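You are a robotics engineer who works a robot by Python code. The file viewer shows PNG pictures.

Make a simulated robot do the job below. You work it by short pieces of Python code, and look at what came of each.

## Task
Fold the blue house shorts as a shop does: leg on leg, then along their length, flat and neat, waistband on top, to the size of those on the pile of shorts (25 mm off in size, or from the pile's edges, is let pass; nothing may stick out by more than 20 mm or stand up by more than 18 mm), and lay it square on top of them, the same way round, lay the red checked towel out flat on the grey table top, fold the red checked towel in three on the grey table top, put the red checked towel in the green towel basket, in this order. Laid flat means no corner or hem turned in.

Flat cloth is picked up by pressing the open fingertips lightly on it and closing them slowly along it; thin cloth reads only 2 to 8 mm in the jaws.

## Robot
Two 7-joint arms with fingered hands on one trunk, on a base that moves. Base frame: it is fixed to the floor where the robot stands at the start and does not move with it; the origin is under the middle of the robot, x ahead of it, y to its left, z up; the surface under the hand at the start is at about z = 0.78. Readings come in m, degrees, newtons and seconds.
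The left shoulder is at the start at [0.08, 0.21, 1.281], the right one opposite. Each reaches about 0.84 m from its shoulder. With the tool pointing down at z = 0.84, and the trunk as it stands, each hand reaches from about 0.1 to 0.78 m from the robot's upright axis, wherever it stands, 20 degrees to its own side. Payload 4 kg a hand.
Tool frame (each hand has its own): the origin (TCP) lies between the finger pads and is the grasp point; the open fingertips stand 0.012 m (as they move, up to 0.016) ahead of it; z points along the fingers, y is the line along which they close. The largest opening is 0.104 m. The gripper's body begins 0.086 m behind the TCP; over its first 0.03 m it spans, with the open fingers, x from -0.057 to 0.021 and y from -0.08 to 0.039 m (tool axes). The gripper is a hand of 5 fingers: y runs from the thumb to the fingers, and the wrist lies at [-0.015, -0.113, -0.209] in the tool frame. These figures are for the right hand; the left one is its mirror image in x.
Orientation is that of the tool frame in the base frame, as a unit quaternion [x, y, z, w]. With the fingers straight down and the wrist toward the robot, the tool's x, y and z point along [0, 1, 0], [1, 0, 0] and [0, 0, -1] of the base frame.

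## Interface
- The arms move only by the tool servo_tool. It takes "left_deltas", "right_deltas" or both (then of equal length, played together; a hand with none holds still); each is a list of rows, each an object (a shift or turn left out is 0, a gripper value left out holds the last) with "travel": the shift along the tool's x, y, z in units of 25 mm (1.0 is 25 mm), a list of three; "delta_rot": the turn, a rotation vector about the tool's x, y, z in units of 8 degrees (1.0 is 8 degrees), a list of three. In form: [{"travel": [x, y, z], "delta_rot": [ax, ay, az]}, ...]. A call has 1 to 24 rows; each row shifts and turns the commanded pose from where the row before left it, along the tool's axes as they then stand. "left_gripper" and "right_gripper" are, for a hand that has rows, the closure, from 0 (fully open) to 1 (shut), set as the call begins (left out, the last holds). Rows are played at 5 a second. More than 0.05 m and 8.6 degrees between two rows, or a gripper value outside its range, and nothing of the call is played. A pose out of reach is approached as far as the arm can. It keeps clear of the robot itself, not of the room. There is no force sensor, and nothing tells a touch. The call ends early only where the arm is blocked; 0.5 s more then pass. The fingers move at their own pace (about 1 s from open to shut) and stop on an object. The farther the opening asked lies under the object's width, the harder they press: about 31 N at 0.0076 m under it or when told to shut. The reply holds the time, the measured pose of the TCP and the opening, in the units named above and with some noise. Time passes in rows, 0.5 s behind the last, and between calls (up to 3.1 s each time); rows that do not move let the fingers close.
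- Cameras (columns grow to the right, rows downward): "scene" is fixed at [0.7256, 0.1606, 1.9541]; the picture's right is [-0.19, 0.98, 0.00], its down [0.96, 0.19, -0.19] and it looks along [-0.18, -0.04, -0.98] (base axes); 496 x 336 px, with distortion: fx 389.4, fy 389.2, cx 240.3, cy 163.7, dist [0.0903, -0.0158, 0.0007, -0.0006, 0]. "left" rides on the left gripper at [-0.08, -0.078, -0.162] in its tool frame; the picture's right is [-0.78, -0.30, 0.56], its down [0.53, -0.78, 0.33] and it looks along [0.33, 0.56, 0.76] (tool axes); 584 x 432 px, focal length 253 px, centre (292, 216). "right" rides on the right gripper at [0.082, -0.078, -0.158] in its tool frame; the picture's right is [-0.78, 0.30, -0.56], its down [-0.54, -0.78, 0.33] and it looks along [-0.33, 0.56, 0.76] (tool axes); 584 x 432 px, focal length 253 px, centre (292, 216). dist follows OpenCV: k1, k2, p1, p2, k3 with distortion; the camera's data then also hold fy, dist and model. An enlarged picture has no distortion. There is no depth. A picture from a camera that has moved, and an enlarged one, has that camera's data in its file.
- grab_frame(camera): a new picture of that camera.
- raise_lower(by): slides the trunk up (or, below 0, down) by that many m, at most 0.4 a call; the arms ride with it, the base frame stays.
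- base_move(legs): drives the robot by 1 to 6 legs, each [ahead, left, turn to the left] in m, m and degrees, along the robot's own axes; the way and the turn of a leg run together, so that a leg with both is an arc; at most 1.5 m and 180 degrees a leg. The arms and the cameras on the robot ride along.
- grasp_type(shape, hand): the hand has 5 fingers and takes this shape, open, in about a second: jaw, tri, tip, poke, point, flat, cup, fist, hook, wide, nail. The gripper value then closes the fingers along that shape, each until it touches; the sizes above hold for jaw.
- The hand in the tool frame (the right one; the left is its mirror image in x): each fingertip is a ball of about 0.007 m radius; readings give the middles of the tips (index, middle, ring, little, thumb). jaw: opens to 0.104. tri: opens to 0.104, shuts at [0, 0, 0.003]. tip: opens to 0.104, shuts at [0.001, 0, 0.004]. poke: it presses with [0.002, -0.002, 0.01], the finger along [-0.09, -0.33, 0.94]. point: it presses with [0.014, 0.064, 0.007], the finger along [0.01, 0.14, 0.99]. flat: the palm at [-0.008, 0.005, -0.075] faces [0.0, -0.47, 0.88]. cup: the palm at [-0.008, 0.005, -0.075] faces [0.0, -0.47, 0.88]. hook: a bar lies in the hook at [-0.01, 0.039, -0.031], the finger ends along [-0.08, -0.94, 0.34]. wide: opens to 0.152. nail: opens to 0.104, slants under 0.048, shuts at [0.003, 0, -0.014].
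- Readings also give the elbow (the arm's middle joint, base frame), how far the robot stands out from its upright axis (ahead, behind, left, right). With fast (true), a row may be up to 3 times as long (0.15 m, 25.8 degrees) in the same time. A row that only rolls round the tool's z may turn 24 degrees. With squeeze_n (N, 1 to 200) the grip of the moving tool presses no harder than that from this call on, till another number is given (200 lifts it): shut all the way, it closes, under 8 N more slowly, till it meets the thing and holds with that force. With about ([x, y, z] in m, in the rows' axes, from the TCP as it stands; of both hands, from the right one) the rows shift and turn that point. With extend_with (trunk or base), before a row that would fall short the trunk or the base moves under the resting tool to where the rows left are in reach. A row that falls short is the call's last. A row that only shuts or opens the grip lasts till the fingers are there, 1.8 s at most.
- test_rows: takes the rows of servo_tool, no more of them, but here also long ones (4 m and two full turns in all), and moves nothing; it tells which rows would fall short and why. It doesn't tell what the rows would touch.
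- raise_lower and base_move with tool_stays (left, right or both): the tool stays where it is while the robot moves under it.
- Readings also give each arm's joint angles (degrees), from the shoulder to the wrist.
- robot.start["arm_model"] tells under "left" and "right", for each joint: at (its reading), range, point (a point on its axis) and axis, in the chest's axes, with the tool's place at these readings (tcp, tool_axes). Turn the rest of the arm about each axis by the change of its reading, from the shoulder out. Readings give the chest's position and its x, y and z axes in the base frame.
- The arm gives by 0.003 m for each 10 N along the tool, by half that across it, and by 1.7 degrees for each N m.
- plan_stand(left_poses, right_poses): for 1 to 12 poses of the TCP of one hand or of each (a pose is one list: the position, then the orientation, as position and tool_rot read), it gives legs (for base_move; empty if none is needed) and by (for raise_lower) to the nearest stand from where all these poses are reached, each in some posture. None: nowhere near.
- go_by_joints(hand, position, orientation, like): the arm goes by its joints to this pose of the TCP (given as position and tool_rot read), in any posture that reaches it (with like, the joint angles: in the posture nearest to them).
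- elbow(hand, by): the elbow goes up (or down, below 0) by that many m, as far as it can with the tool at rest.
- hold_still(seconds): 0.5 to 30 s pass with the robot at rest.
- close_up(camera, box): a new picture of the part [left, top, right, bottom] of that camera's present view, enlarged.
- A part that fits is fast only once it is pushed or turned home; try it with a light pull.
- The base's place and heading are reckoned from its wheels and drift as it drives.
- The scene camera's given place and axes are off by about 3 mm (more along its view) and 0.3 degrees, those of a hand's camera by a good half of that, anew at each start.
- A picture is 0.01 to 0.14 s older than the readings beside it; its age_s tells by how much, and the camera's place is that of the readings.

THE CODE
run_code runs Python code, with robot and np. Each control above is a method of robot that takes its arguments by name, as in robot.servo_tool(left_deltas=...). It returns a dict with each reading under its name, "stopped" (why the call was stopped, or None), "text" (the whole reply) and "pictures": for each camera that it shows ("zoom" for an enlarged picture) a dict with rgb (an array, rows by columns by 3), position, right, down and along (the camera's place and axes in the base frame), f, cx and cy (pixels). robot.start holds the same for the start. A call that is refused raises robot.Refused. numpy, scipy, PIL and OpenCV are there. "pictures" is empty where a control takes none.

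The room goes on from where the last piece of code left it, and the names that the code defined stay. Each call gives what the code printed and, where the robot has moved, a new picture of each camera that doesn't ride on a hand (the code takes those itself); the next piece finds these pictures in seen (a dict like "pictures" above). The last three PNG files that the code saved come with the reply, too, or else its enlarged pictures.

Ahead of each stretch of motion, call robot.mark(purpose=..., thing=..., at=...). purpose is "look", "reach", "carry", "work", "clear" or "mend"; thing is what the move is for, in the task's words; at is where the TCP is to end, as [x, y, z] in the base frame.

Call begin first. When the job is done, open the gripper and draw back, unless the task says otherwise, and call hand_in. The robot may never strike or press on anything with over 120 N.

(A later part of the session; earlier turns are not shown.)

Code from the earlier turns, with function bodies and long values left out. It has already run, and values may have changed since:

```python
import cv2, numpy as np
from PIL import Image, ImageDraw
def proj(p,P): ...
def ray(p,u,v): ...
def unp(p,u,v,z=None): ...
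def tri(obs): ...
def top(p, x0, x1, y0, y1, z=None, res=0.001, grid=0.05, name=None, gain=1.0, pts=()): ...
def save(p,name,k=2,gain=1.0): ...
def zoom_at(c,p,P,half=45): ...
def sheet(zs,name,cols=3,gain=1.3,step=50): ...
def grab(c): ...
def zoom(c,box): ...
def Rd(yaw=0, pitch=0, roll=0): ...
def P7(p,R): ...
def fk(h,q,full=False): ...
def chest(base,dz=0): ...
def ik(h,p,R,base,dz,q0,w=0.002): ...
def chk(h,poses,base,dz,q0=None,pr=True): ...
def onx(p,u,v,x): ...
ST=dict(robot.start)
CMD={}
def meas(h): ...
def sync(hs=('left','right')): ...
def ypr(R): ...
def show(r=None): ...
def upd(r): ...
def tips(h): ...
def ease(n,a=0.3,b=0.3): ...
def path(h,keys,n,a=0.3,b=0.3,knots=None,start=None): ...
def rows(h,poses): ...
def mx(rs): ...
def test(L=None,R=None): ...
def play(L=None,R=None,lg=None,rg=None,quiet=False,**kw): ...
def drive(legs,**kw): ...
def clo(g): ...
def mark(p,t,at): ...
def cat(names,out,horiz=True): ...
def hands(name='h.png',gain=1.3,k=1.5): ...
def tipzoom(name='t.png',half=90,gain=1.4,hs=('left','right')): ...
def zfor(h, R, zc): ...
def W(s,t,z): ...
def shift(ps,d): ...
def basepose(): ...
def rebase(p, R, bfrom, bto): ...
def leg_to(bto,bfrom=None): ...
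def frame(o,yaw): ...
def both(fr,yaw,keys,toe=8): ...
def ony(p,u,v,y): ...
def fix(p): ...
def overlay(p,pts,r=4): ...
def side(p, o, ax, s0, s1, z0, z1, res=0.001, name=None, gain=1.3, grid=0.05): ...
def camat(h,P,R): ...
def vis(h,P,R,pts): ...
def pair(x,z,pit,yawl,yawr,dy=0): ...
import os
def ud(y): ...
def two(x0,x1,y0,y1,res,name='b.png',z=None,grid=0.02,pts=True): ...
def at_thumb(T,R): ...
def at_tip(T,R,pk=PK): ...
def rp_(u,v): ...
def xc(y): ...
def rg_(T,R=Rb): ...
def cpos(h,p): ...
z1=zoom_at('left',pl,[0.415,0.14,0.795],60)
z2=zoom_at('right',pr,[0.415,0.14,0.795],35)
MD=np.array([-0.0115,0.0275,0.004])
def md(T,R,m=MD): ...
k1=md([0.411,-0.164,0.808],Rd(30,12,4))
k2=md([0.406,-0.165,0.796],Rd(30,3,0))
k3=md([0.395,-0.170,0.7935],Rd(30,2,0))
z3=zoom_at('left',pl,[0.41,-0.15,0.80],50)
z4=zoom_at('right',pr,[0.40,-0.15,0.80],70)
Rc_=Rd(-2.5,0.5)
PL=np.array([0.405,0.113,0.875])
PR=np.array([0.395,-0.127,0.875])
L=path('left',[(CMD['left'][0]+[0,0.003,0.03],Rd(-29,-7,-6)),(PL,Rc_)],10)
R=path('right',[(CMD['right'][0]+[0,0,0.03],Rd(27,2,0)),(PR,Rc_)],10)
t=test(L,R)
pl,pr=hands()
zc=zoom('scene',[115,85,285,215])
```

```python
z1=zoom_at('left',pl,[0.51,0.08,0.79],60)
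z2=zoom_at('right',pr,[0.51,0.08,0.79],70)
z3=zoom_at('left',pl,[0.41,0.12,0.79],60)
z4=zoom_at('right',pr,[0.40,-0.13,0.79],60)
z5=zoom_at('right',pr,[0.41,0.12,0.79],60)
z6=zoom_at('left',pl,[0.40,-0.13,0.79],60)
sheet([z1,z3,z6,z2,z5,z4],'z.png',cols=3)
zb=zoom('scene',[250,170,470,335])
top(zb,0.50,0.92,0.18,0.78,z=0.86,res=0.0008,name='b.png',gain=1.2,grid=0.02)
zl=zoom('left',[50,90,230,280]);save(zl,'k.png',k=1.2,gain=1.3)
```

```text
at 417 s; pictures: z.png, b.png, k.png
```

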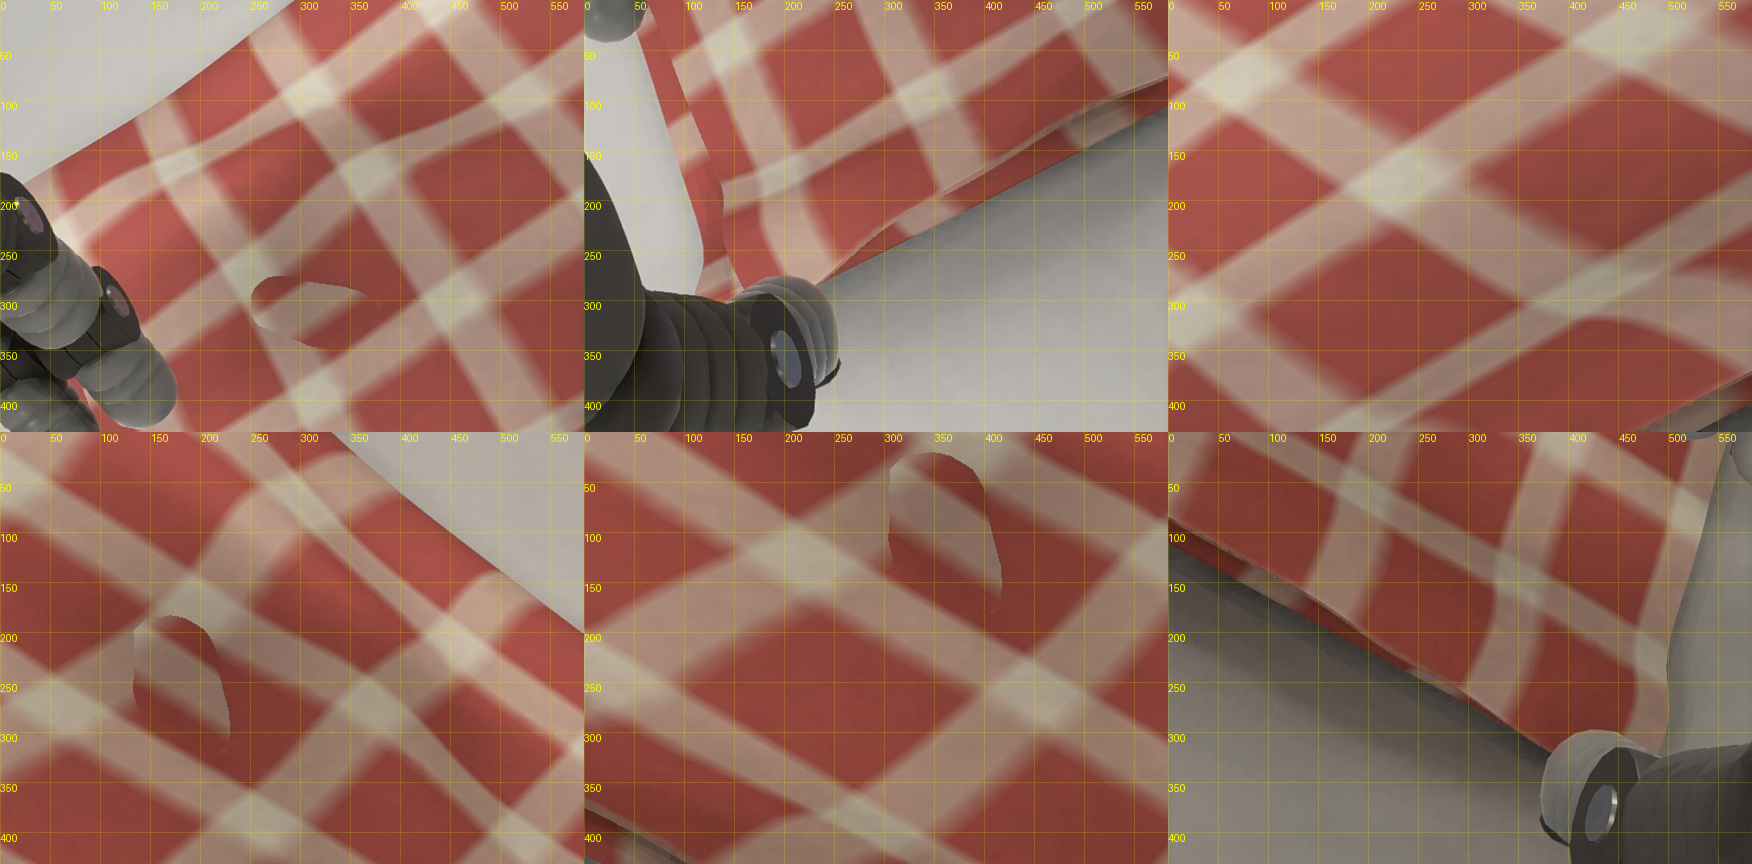

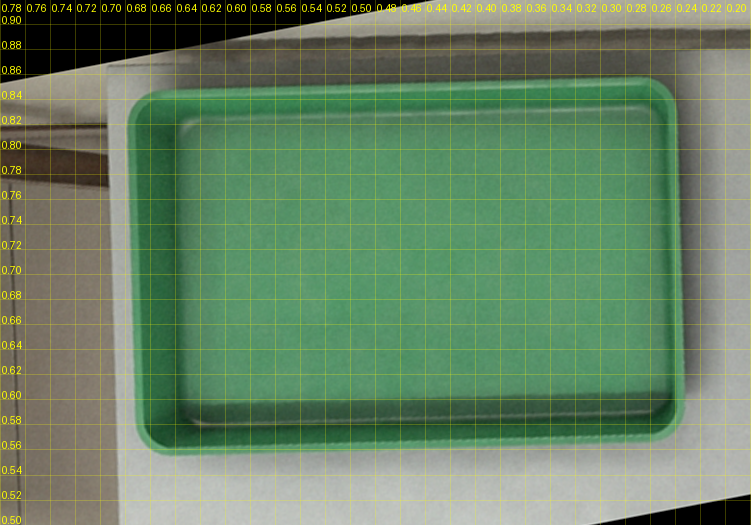

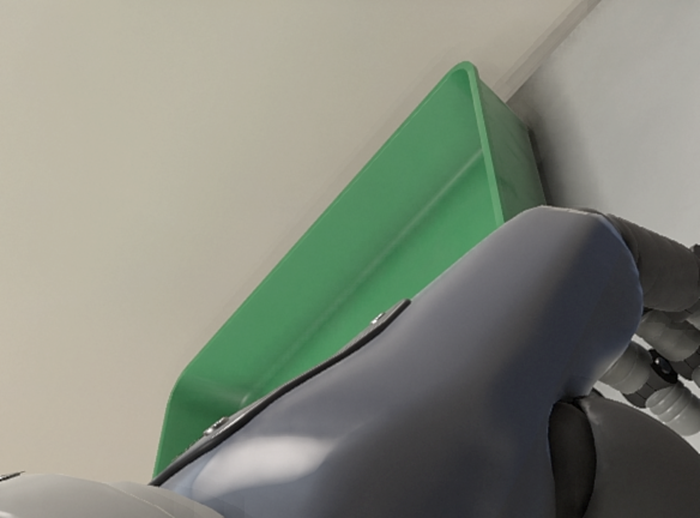

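```python
for a,b_ in [((180,165),(290,70)),((305,100),(462,205)),((245,255),(200,170)),((362,175),(370,262)),((315,385),(55,275)),((440,305),(265,385))]:
    X,e=tri([(z1,*a),(z2,*b_)]);print(np.round(X,4),np.round(e,4))
# rim: overlay candidates on left zoom
I=Image.fromarray((255*(zl['rgb']/255.)**(1/1.3)).astype(np.uint8)).resize((zl['rgb'].shape[1]*2,zl['rgb'].shape[0]*2));D=ImageDraw.Draw(I)
cs=np.array(zb['position'])
rim=np.array([[0.858,0.27,0.86],[0.852,0.245,0.86],[0.835,0.239,0.86],[0.60,0.233,0.86],[0.57,0.26,0.86],[0.556,0.64,0.86],[0.585,0.672,0.86],[0.82,0.678,0.86],[0.847,0.65,0.86],[0.858,0.27,0.86]])
for zz,col in [(0.84,'blue'),(0.86,'red'),(0.88,'yellow')]:
    Pq=cs+(rim-cs)*((zz-cs[2])/(0.86-cs[2]))
    uv=proj(zl,Pq)*2;D.line([tuple(q) for q in uv],fill=col)
I.save('k.png')
top(zb,0.50,0.92,0.18,0.78,z=0.785,res=0.0008,name='b.png',gain=1.2,grid=0.02)
```

```text
[0.5339 0.0959 0.805 ] [0.0007 0.0007]
[0.5462 0.0626 0.7844] [0.0015 0.0015]
[0.5021 0.0936 0.7982] [0.0016 0.0016]
[0.5027 0.0595 0.7993] [0.0008 0.0008]
[0.4633 0.0949 0.7936] [0.0015 0.0015]
[0.4722 0.0627 0.7802] [0.0005 0.0005]
at 417 s; pictures: k.png, b.png
```

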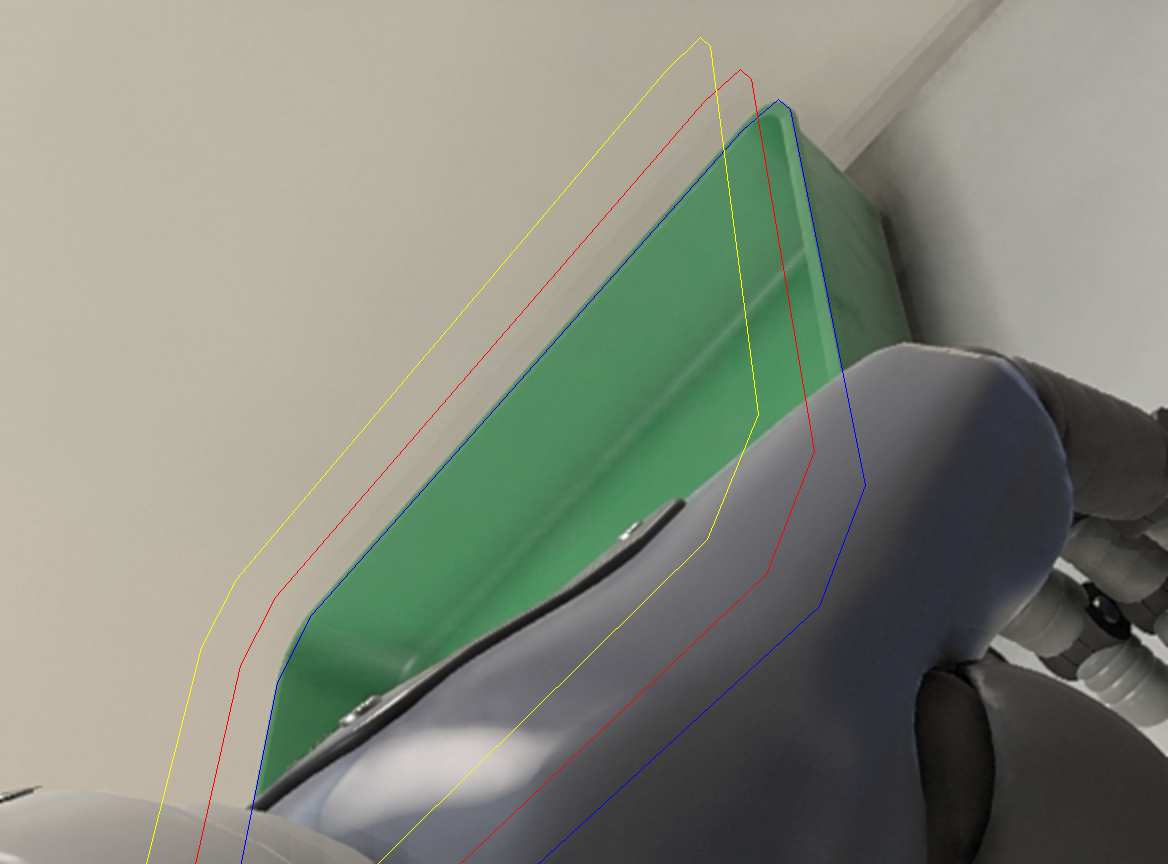

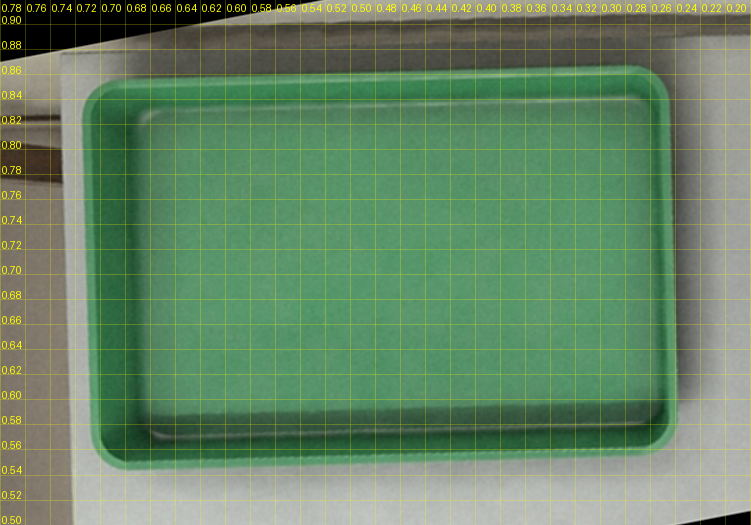

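```python
from scipy.ndimage import uniform_filter, gaussian_filter
def hmap(pa,pb,x0,x1,y0,y1,zs,res=0.001,w=17):
    sc_=[]
    for z in zs:
        A_=top(pa,x0,x1,y0,y1,z=z,res=res,grid=0).astype(float)[...,1];B_=top(pb,x0,x1,y0,y1,z=z,res=res,grid=0).astype(float)[...,1]
        ma,mb=gaussian_filter(A_,w/2.5),gaussian_filter(B_,w/2.5)
        c_=gaussian_filter(A_*B_,w/2.5)-ma*mb;va=gaussian_filter(A_*A_,w/2.5)-ma*ma;vb=gaussian_filter(B_*B_,w/2.5)-mb*mb
        sc_.append(c_/np.sqrt(np.maximum(va*vb,1e-3)))
    sc_=np.array(sc_);return np.array(zs)[sc_.argmax(0)],sc_.max(0)
za=zoom('left',[250,0,584,300]);zb_=zoom('right',[0,0,334,300])
H_,Q_=hmap(za,zb_,0.39,0.58,-0.17,0.15,np.arange(0.775,0.815,0.001),w=22)
np.set_printoptions(linewidth=200)
print('    ',np.round(np.arange(0.14,-0.17,-0.02)*100).astype(int))
for i in range(10,190,10):
    print('%.2f'%(0.58-i*0.001),' '.join('%3d'%round((H_[i,j]-0.781)*1000) if Q_[i,j]>0.85 else '  .' for j in range(10,320,20)))
```

```text
[ 14  12  10   8   6   4   2   0  -2  -4  -6  -8 -10 -12 -14 -16]
0.57   .  17  17  14  13  13  15  15  16  15  18  17  19  19  18  15
0.56   .  20  17  14  14  14  15  15  16  17  18  17  19  20  20  15
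0.55   .  23  17  14  13  13  14  14  15  15  17  17  19  19  20  17
0.54   .   .  19  15  11   9  10   9  11  11  14  14  16  18  19  14
0.53   .   .  19  16  12   8   7   7   8   8   8  10  11  12  14  13
0.52   .   .  18  16  14   9   7   7   7   8   8   9  10  11  12   .
0.51   .   .  13  14  15  10   8   7   7   8   8   9   9  10  10   .
0.50   .   .   7  11  15  11   9   7   7   7   8   9   9   9   9   .
0.49   .   .   6  10  13  12  10   7   7   7   8   8   9   8   8   .
0.48   .   .   6   9  10  12  11   8   7   7   7   8   8   8   8   .
0.47   .   .   6   7   9  11  12   9   8   7   7   8   8   8   8   .
0.46   .   .   6   7   8  10  11   9   8   7   7   8   8   8   5   .
0.45   .   .   7   7   7   9   9   9   8   7   7   7   7   7   6   .
0.44   .   .   .   7   7   8   8   8   8   7   7   7   7   .   .   .
0.43   .   .   .   7   9   9  10   9   9   8   9   8   8   .   .   .
0.42   .   .   .   .  15  15  16  14  15  12  13  11   .   .   .   .
0.41   .   .   .   .  19  19  20  19  19  18  18  17   .   .   .   .
0.40   .   .   .   .   .  19  20  20  21  20  21   .   .   .   .   .
at 417 s; pictures: 918_zoom.png, 919_zoom.png
```

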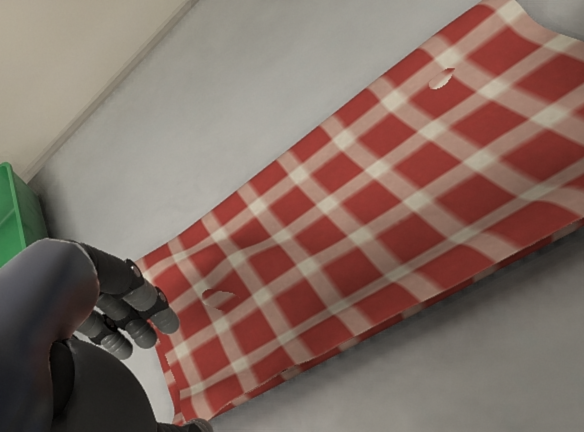

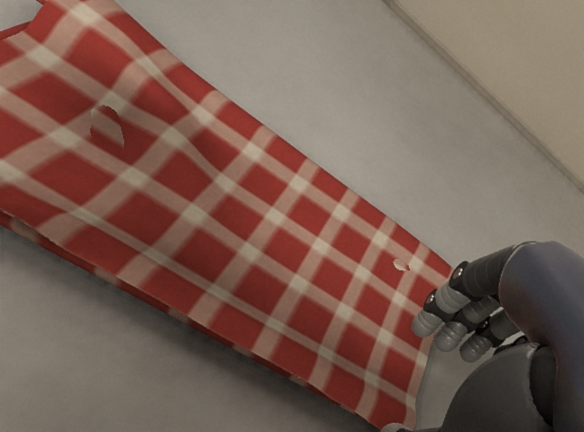

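```python
pl,pr=hands()
two(0.36,0.48,-0.20,0.19,0.0005,z=0.785,pts=False)
os.remove('h.png')
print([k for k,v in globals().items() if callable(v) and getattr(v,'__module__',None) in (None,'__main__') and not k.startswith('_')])
```

```text
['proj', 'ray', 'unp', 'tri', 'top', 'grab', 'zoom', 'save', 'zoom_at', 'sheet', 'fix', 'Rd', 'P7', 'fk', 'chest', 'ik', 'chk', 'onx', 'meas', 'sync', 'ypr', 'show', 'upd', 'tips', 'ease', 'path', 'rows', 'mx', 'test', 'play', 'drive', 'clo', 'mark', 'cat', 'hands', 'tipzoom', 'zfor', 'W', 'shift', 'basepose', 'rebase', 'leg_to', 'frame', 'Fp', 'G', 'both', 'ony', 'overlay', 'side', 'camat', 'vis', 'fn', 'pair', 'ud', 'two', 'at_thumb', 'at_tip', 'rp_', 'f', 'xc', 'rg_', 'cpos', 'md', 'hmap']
at 417 s; pictures: b.png
```

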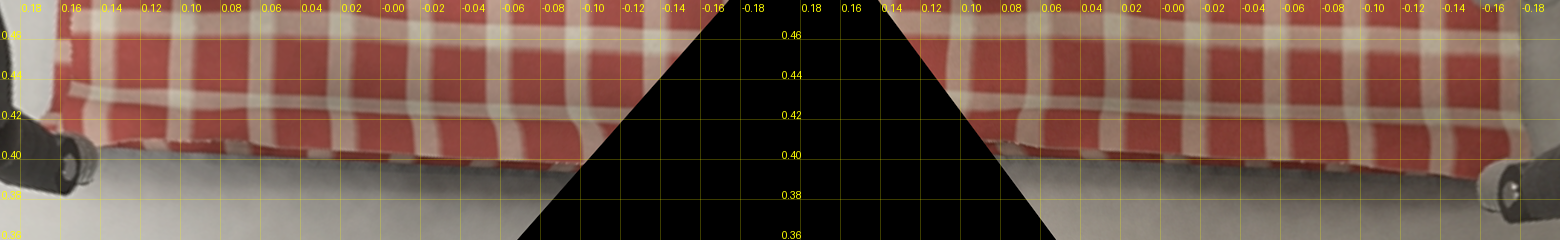

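```python
upd(robot.hold_still(seconds=1.0))
Rg=Rd(-2.5,3.5);Rg2=Rd(-2.5,-7)
GL=np.array([0.418,0.112,0.7925]);GR=np.array([0.406,-0.128,0.7925])
mark('reach','red checked towel',GR)
L=path('left',[(GL+[0,0,0.025],Rg),(GL,Rg)],9,b=0.5)
R=path('right',[(GR+[0,0,0.025],Rg),(GR,Rg)],9,b=0.5)
t=test(L,R);assert 'every row is in reach' in t
play(L,R,lg=clo(0.04),rg=clo(0.04),squeeze_n=7)
print(np.round(tips('left'),4).tolist());print(np.round(tips('right'),4).tolist())
pl,pr=hands()
z1=zoom_at('left',pl,GL,70);z2=zoom_at('right',pr,GR,70);sheet([z1,z2],'z.png',cols=2)
```

```text
L max (np.float64(0.015), np.float64(0.8))
R max (np.float64(0.015), np.float64(0.8))
every row is in reach
left fingertips at the last pose, as now bent (base frame): [[0.449, 0.105, 0.79], [0.45, 0.122, 0.79], [0.452, 0.137, 0.793], [0.454, 0.153, 0.806], [0.385, 0.113, 0.787]]
right fingertips at the last pose, as now bent (base frame): [[0.438, -0.123, 0.79], [0.438, -0.14, 0.79], [0.438, -0.156, 0.794], [0.438, -0.171, 0.806], [0.373, -0.127, 0.787]]
l [0.4172 0.1121 0.7936] [-2.5  3.1 -0.1] open 0.0398 dcmd [-0.8  0.1  1.1] q [-12 -35   4 121  -4 -46  10]
r [ 0.4055 -0.1282  0.7933] [-2.3  3.3 -0. ] open 0.041 dcmd [-0.5 -0.2  0.8] q [-62 -21   5 114 -33 -73  62]
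t 419.9 base [0.0981, -0.0652, -1.0] chest z 1.2303
[[0.4448, 0.1048, 0.7913], [0.4453, 0.122, 0.791], [0.4464, 0.1373, 0.7934], [0.4491, 0.1537, 0.8068], [0.3894, 0.1136, 0.7887]]
[[0.4324, -0.1236, 0.7912], [0.4328, -0.14, 0.791], [0.4322, -0.156, 0.7947], [0.4333, -0.1712, 0.8071], [0.3778, -0.1283, 0.7883]]
at 420 s; pictures: scene, h.png, z.png
```

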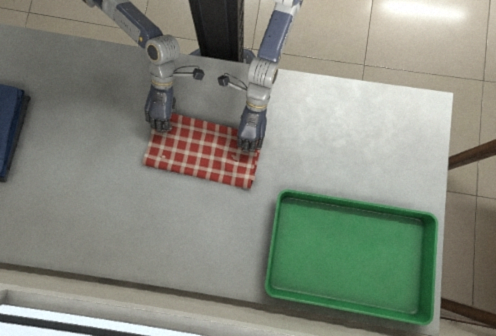

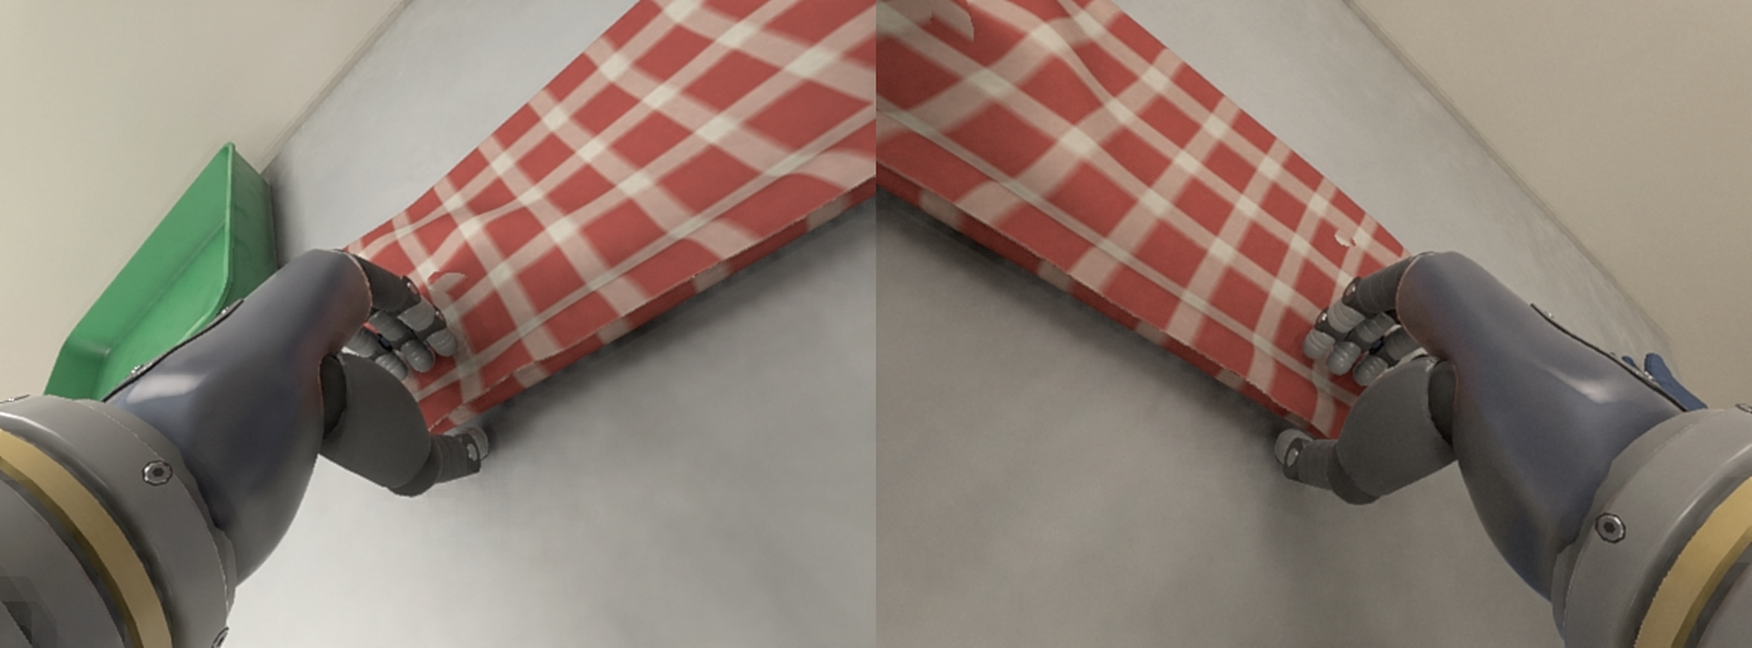

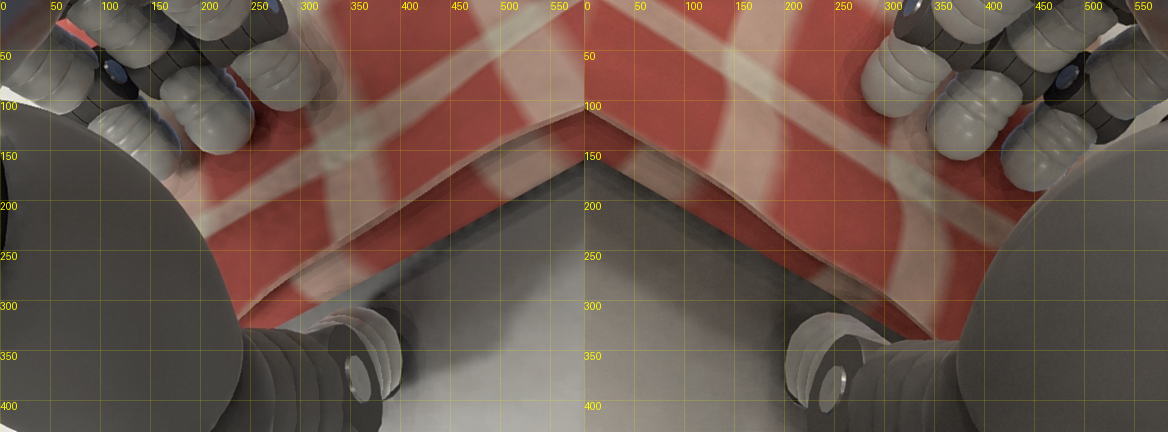

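```python
def closing(G):
    F=G+Rg.apply([0,0.027,0.004]);F[2]=0.7898
    out=[]
    for yf,pt in [(0.022,1.0),(0.017,-3),(0.012,-6),(0.009,-7),(0.009,-7),(0.009,-7),(0.009,-7)]:
        Rk=Rd(-2.5,pt);out.append((F-Rk.apply([0,yf,0.004]),Rk))
    return out
L=closing(GL);R=closing(GR)
t=test(L,R);assert 'every row is in reach' in t
play(L,R,lg=1.0,rg=1.0,squeeze_n=7)
for h in ('left','right'):
    T=tips(h);print(np.round(T,4).tolist(),np.round(np.linalg.norm(T[:3]-T[4],axis=1),4))
pl,pr=hands()
z1=zoom_at('left',pl,L[-1][0],70);z2=zoom_at('right',pr,R[-1][0],70);sheet([z1,z2],'z.png',cols=2)
```

```text
L max (np.float64(0.005), np.float64(4.0))
R max (np.float64(0.005), np.float64(4.0))
every row is in reach
left fingertips at the last pose, as now bent (base frame): [[0.462, 0.104, 0.787], [0.463, 0.121, 0.787], [0.465, 0.137, 0.79], [0.469, 0.153, 0.803], [0.408, 0.112, 0.795]]
right fingertips at the last pose, as now bent (base frame): [[0.451, -0.124, 0.787], [0.451, -0.141, 0.788], [0.451, -0.157, 0.791], [0.454, -0.172, 0.803], [0.397, -0.127, 0.795]]
l [0.4361 0.1112 0.7955] [-2.5 -7.1  0.1] open 0.0 dcmd [-0.6  0.   0.6] q [-13 -22   6 119   0 -68   6]
r [ 0.4249 -0.1287  0.7962] [-2.3 -7.  -0.3] open 0.0 dcmd [0.2 0.1 1.3] q [-57 -12  13 112 -19 -80  46]
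t 421.8 base [0.0981, -0.0652, -1.0] chest z 1.2302
[[0.4363, 0.1045, 0.7922], [0.4393, 0.1219, 0.7902], [0.4359, 0.1385, 0.7953], [0.4413, 0.1538, 0.8066], [0.4227, 0.1125, 0.7939]] [0.0159 0.0195 0.0292]
[[0.4275, -0.1223, 0.7915], [0.4268, -0.1401, 0.7917], [0.4235, -0.1569, 0.7964], [0.4268, -0.1703, 0.809], [0.4121, -0.1291, 0.7939]] [0.017  0.0185 0.0301]
at 422 s; pictures: scene, h.png, z.png
```

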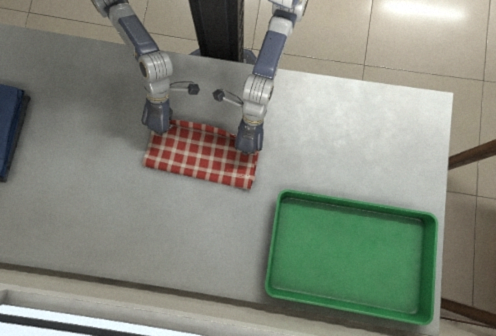

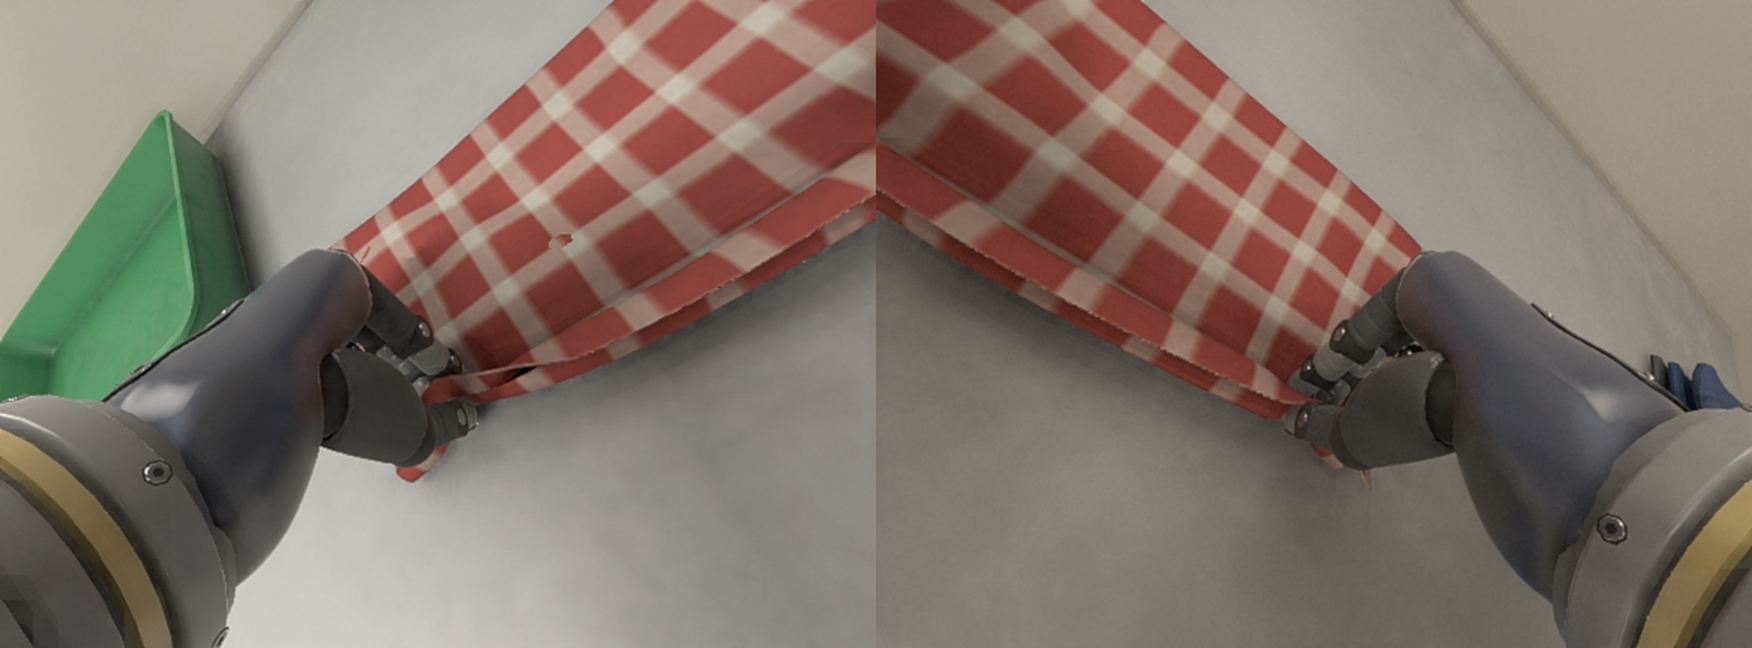

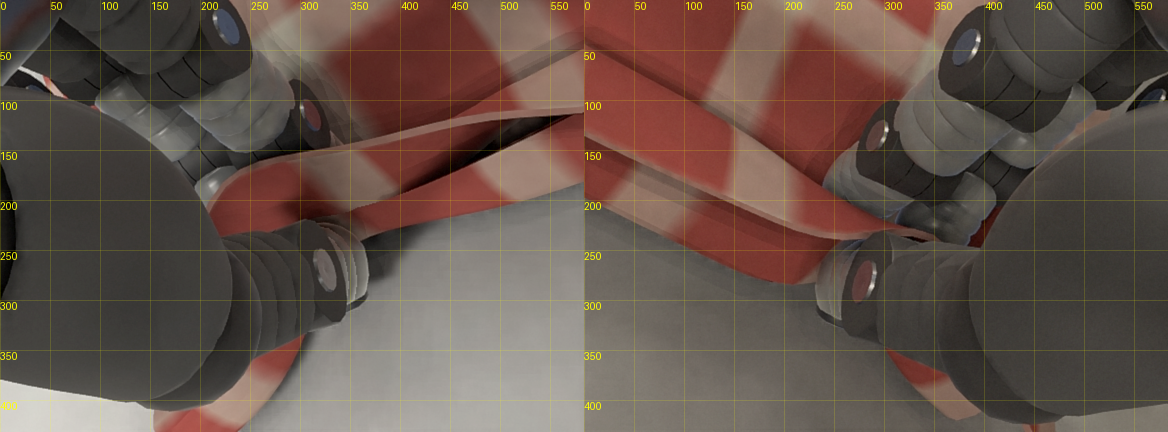

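```python
A_L=CMD['left'][0].copy();A_R=CMD['right'][0].copy();u=ud(-2.5);nn=np.array([-u[1],u[0],0])
def pp(dx,dz,pt,sp=0.0):
    return (A_L+u*dx+[0,0,dz]+nn*sp,Rd(-2.5,pt)),(A_R+u*dx+[0,0,dz]-nn*sp,Rd(-2.5,pt))
ks=[pp(0.002,0.02,-3),pp(0.018,0.06,6,0.001)]
mark('carry','red checked towel',[0.66,0.345,0.80])
L=path('left',[k[0] for k in ks],8);R=path('right',[k[1] for k in ks],8)
t=test(L,R);assert 'every row is in reach' in t
play(L,R,squeeze_n=11)
for h in ('left','right'):
    T=tips(h);print(np.round(np.linalg.norm(T[:3]-T[4],axis=1),4))
pl,pr=hands()
z1=zoom_at('left',pl,L[-1][0],70);z2=zoom_at('right',pr,R[-1][0],70);sheet([z1,z2],'z.png',cols=2)
```

```text
L max (np.float64(0.011), np.float64(2.3))
R max (np.float64(0.011), np.float64(2.3))
every row is in reach
left fingertips at the last pose, as now bent (base frame): [[0.458, 0.105, 0.851], [0.459, 0.122, 0.85], [0.455, 0.138, 0.855], [0.456, 0.154, 0.867], [0.443, 0.112, 0.85]]
right fingertips at the last pose, as now bent (base frame): [[0.445, -0.124, 0.851], [0.446, -0.141, 0.851], [0.442, -0.157, 0.855], [0.442, -0.172, 0.868], [0.43, -0.13, 0.85]]
l [0.4546 0.1116 0.8545] [-2.5  5.6 -0.4] open 0.0 dcmd [-0.2  0.2 -0.4] q [-14 -26   7 128  -1 -60   7]
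r [ 0.443  -0.1299  0.8551] [-2.4  5.8 -0.2] open 0.0 dcmd [0.3 0.7 0.2] q [-59 -14  10 121 -30 -79  49]
t 424.4 base [0.0981, -0.0652, -1.0] chest z 1.2305
[0.0151 0.0153 0.028 ]
[0.0158 0.0176 0.0288]
at 425 s; pictures: scene, h.png, z.png
```

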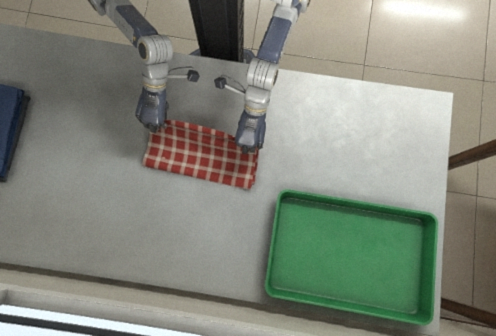

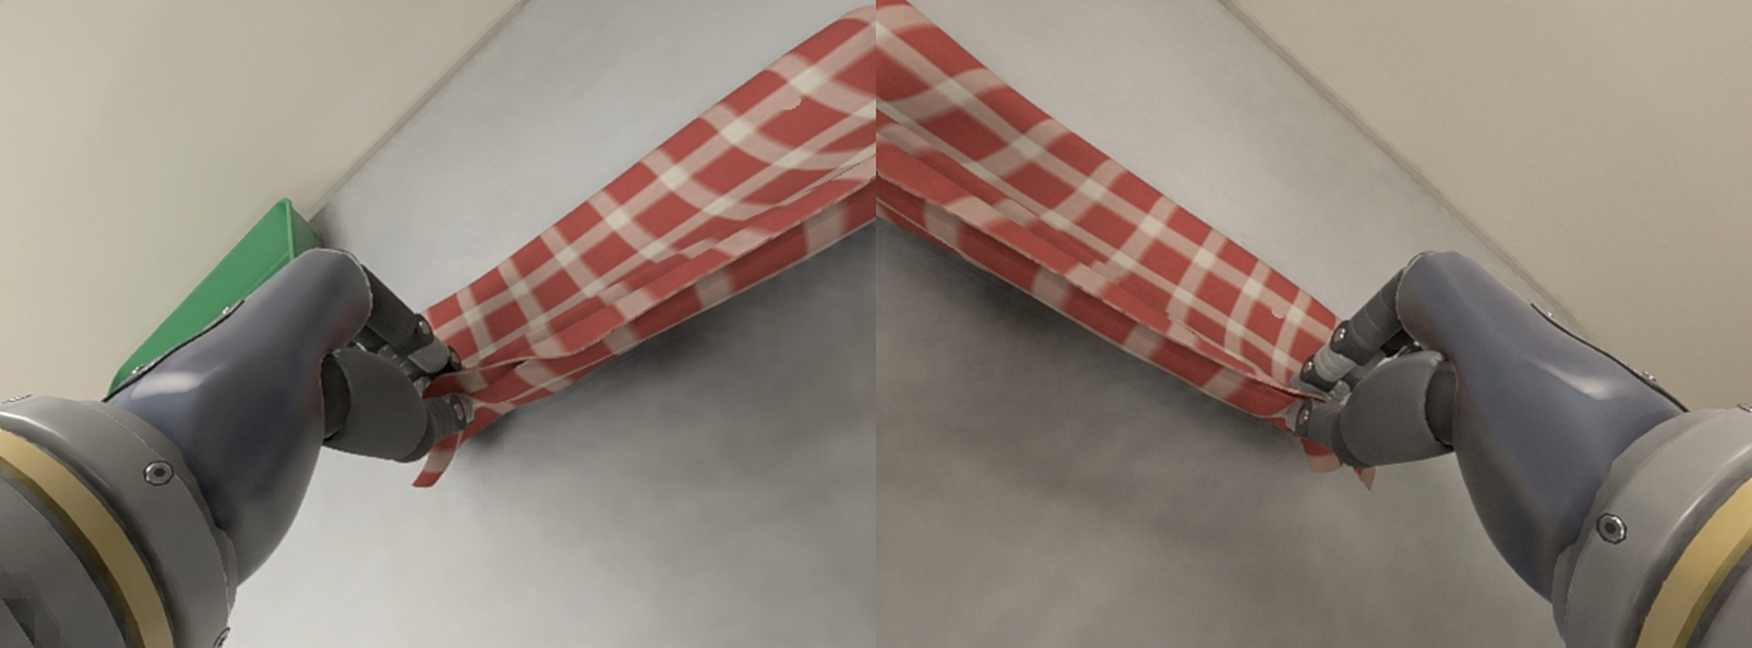

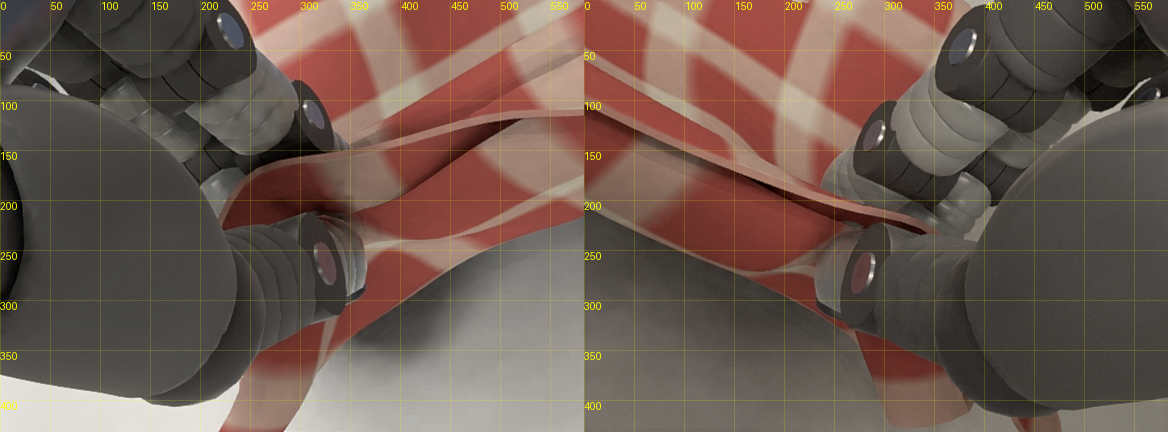

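```python
ks=[pp(0.07,0.125,10,0.001),pp(0.125,0.175,12,0.001),pp(0.15,0.24,12,0.001)]
L=path('left',[k[0] for k in ks],14);R=path('right',[k[1] for k in ks],14)
t=test(L,R);assert 'every row is in reach' in t
play(L,R,squeeze_n=12)
for h in ('left','right'):
    T=tips(h);print(np.round(np.linalg.norm(T[:3]-T[4],axis=1),4))
pl,pr=hands()
z1=zoom_at('left',pl,L[-1][0],70);z2=zoom_at('right',pr,R[-1][0],70);sheet([z1,z2],'z.png',cols=2)
```

```text
L max (np.float64(0.024), np.float64(1.1))
R max (np.float64(0.024), np.float64(1.1))
every row is in reach
left fingertips at the last pose, as now bent (base frame): [[0.591, 0.1, 1.032], [0.59, 0.117, 1.031], [0.587, 0.133, 1.034], [0.587, 0.149, 1.047], [0.578, 0.107, 1.029]]
right fingertips at the last pose, as now bent (base frame): [[0.578, -0.129, 1.032], [0.578, -0.146, 1.031], [0.573, -0.162, 1.035], [0.572, -0.177, 1.049], [0.564, -0.134, 1.029]]
l [0.5872 0.1056 1.034 ] [-2.5 11.7 -0.2] open 0.0 dcmd [ 0.6 -0.  -0.9] q [ -11   26   10  123   -3 -100   -3]
r [ 0.5754 -0.1352  1.035 ] [-2.2 12.1 -0.3] open 0.0 dcmd [0.9 1.2 0.1] q [-47  30  20 117 -30 -96   9]
t 429.6 base [0.0981, -0.0652, -1.0] chest z 1.2301
[0.0149 0.0159 0.0285]
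[0.015  0.0176 0.0288]
at 430 s; pictures: scene, h.png, z.png
```

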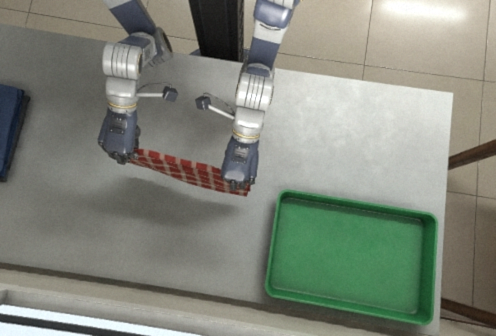

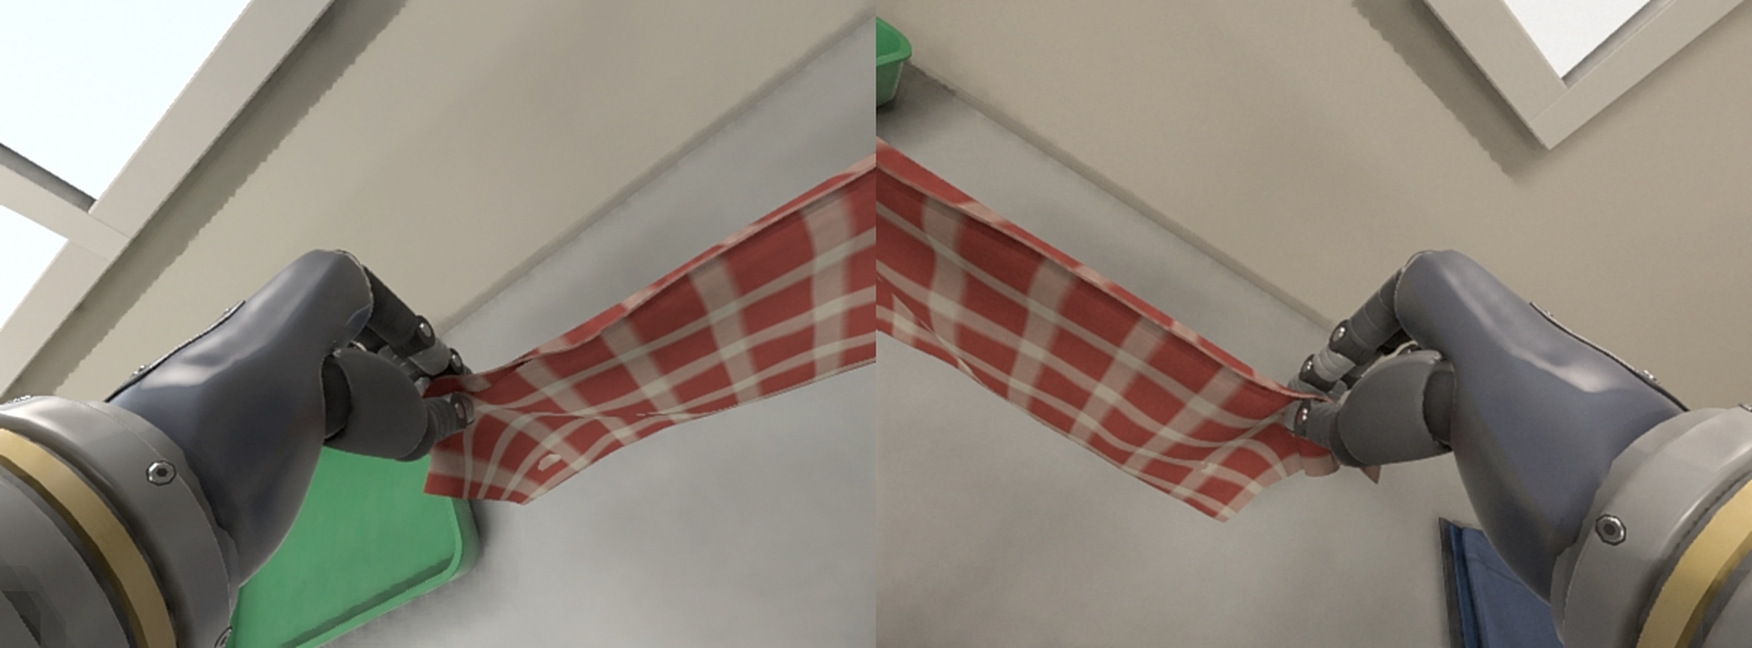

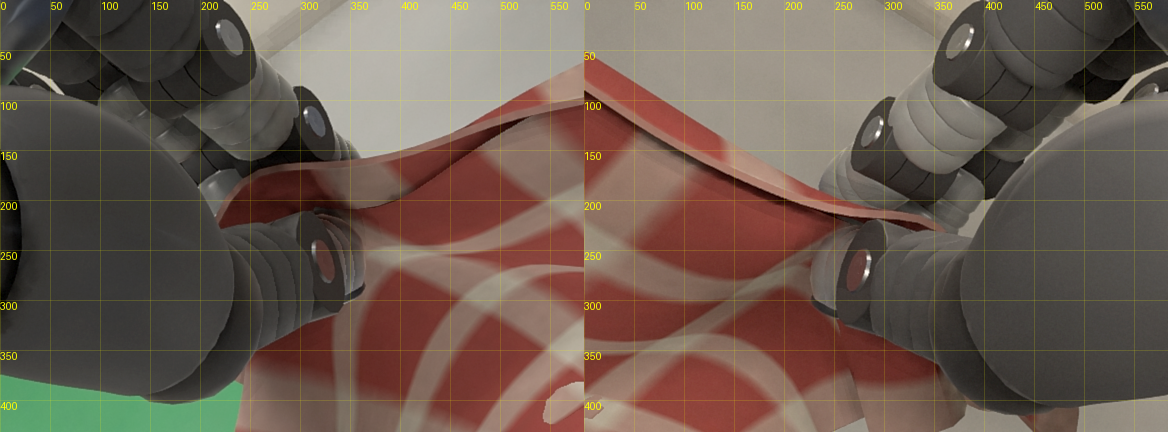

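```python
o=np.array([0.578,-0.015,0]);
side(pl,o,-nn,-0.22,0.22,0.80,1.06,res=0.0007,name='a.png',grid=0.02)
side(pr,o,-nn,-0.22,0.22,0.80,1.06,res=0.0007,name='b.png',grid=0.02)
bb=[0.14,0.31,3.0]
for h,sg in (('left',1),('right',-1)):
    chk(h,[([0.70-sg*0.003,0.44+sg*0.121,1.03],Rd(1.5,14)),([0.805-sg*0.003,0.467+sg*0.121,0.95],Rd(1.5,16)),([0.66-sg*0.003,0.467+sg*0.121,0.80],Rd(1.5,8)),([0.63-sg*0.003,0.467+sg*0.121,0.80],Rd(1.5,-8))],bb,-0.05,ST[h+'_joint angles'])
```

```text
l [0.697 0.561 1.03 ] err 0.000 0.0 marg 27 [ -3.  33.  10. 105.   2. -88.  -9.] [0.36 0.52 0.97]
l [0.802 0.588 0.95 ] err 0.000 0.0 marg 53 [  0.  38.  11.  77.   5. -62. -14.] [0.38 0.53 0.98]
l [0.657 0.588 0.8  ] err 0.000 0.0 marg 57 [  1.   8.  12.  90.  10. -54. -17.] [0.23 0.52 0.93]
l [0.627 0.588 0.8  ] err 0.000 0.0 marg 40 [  1.  15.  10.  89.   4. -75. -14.] [0.27 0.52 0.94]
r [0.703 0.319 1.03 ] err 0.000 0.0 marg 35 [-53.  42.  33.  97. -36. -80.   7.] [0.33 0.27 1.  ]
r [0.808 0.346 0.95 ] err 0.000 0.0 marg 60 [-43.  47.  33.  66. -38. -55.  15.] [0.37 0.26 1.01]
r [0.663 0.346 0.8  ] err 0.000 0.0 marg 52 [-55.  19.  28.  79. -33. -57.  35.] [0.27 0.18 0.94]
r [0.633 0.346 0.8  ] err 0.000 0.0 marg 42 [-54.  26.  32.  78. -25. -73.  25.] [0.28 0.21 0.95]
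at 430 s; pictures: a.png, b.png
```

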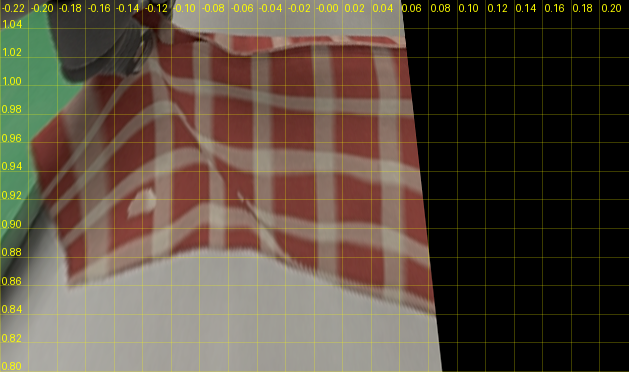

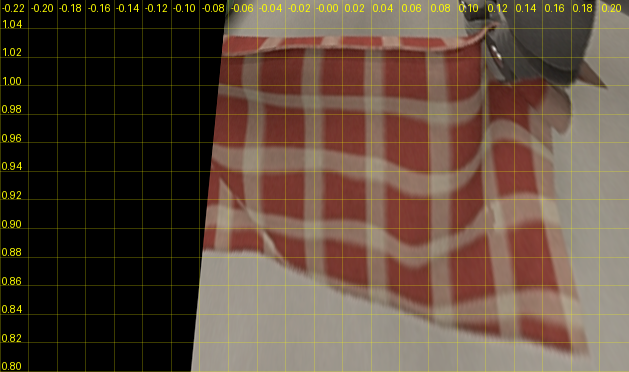

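```python
mark('carry','red checked towel',[0.62,0.39,1.034])
r=drive([leg_to([0.14,0.31,3.0])])
print(r['stopped'])
for h in ('left','right'):
    T=tips(h);print(np.round(np.linalg.norm(T[:3]-T[4],axis=1),4))
pl,pr=hands()
```

```text
l [0.6195 0.5212 1.0338] [ 1.3 11.8 -0.3] open 0.0 dcmd [0. 0. 0.] q [-11  26  10 123  -3 -99  -3]
r [0.6226 0.2796 1.0348] [ 1.3 12.1 -0.4] open 0.0 dcmd [0. 0. 0.] q [-47  30  20 117 -30 -96   9]
t 433.2 base [0.1394, 0.3166, 2.4] chest z 1.2301
None
[0.0149 0.0159 0.0285]
[0.015  0.0176 0.0288]
at 433 s; pictures: scene, h.png
```

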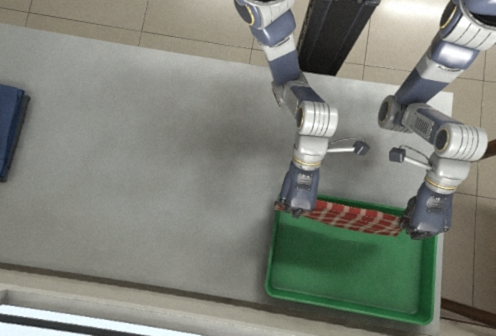

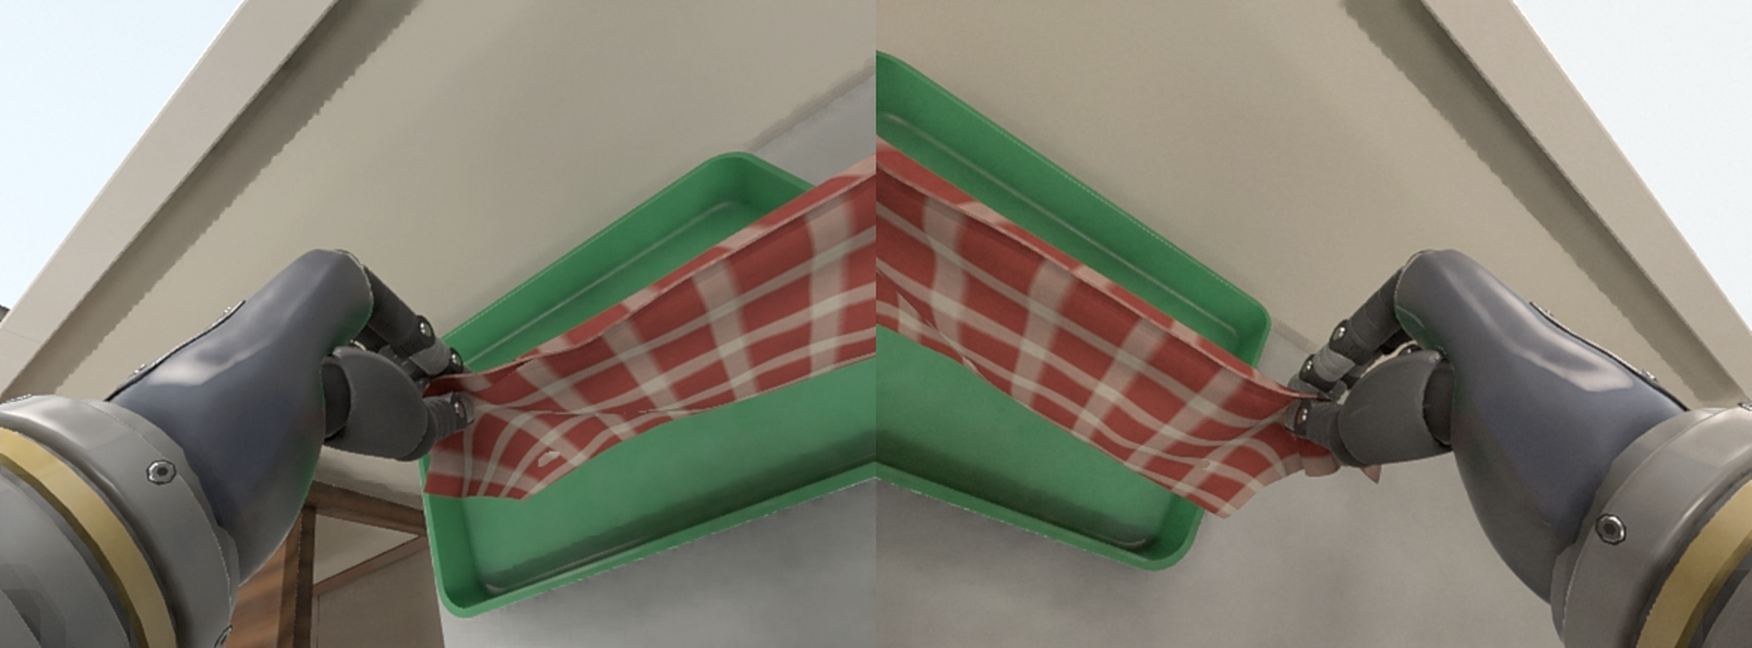

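```python
sc=zoom('scene',[250,170,470,335])
ims=[]
for i,p in enumerate((pl,pr,sc)):
    top(p,0.52,0.90,0.19,0.73,z=0.84,res=0.0009,name='t%d.png'%i,gain=1.2,grid=0.02);ims.append(Image.open('t%d.png'%i).copy());os.remove('t%d.png'%i)
I=Image.new('RGB',(ims[0].width*3,ims[0].height))
for i,m in enumerate(ims): I.paste(m,(i*m.width,0))
I.save('b.png')
ims=[]
for i,p in enumerate((pl,pr,sc)):
    top(p,0.52,0.90,0.19,0.73,z=0.785,res=0.0009,name='t%d.png'%i,gain=1.5,grid=0.02);ims.append(Image.open('t%d.png'%i).copy());os.remove('t%d.png'%i)
I=Image.new('RGB',(ims[0].width*3,ims[0].height))
for i,m in enumerate(ims): I.paste(m,(i*m.width,0))
I.save('a.png')
```

```text
at 434 s; pictures: b.png, a.png
```

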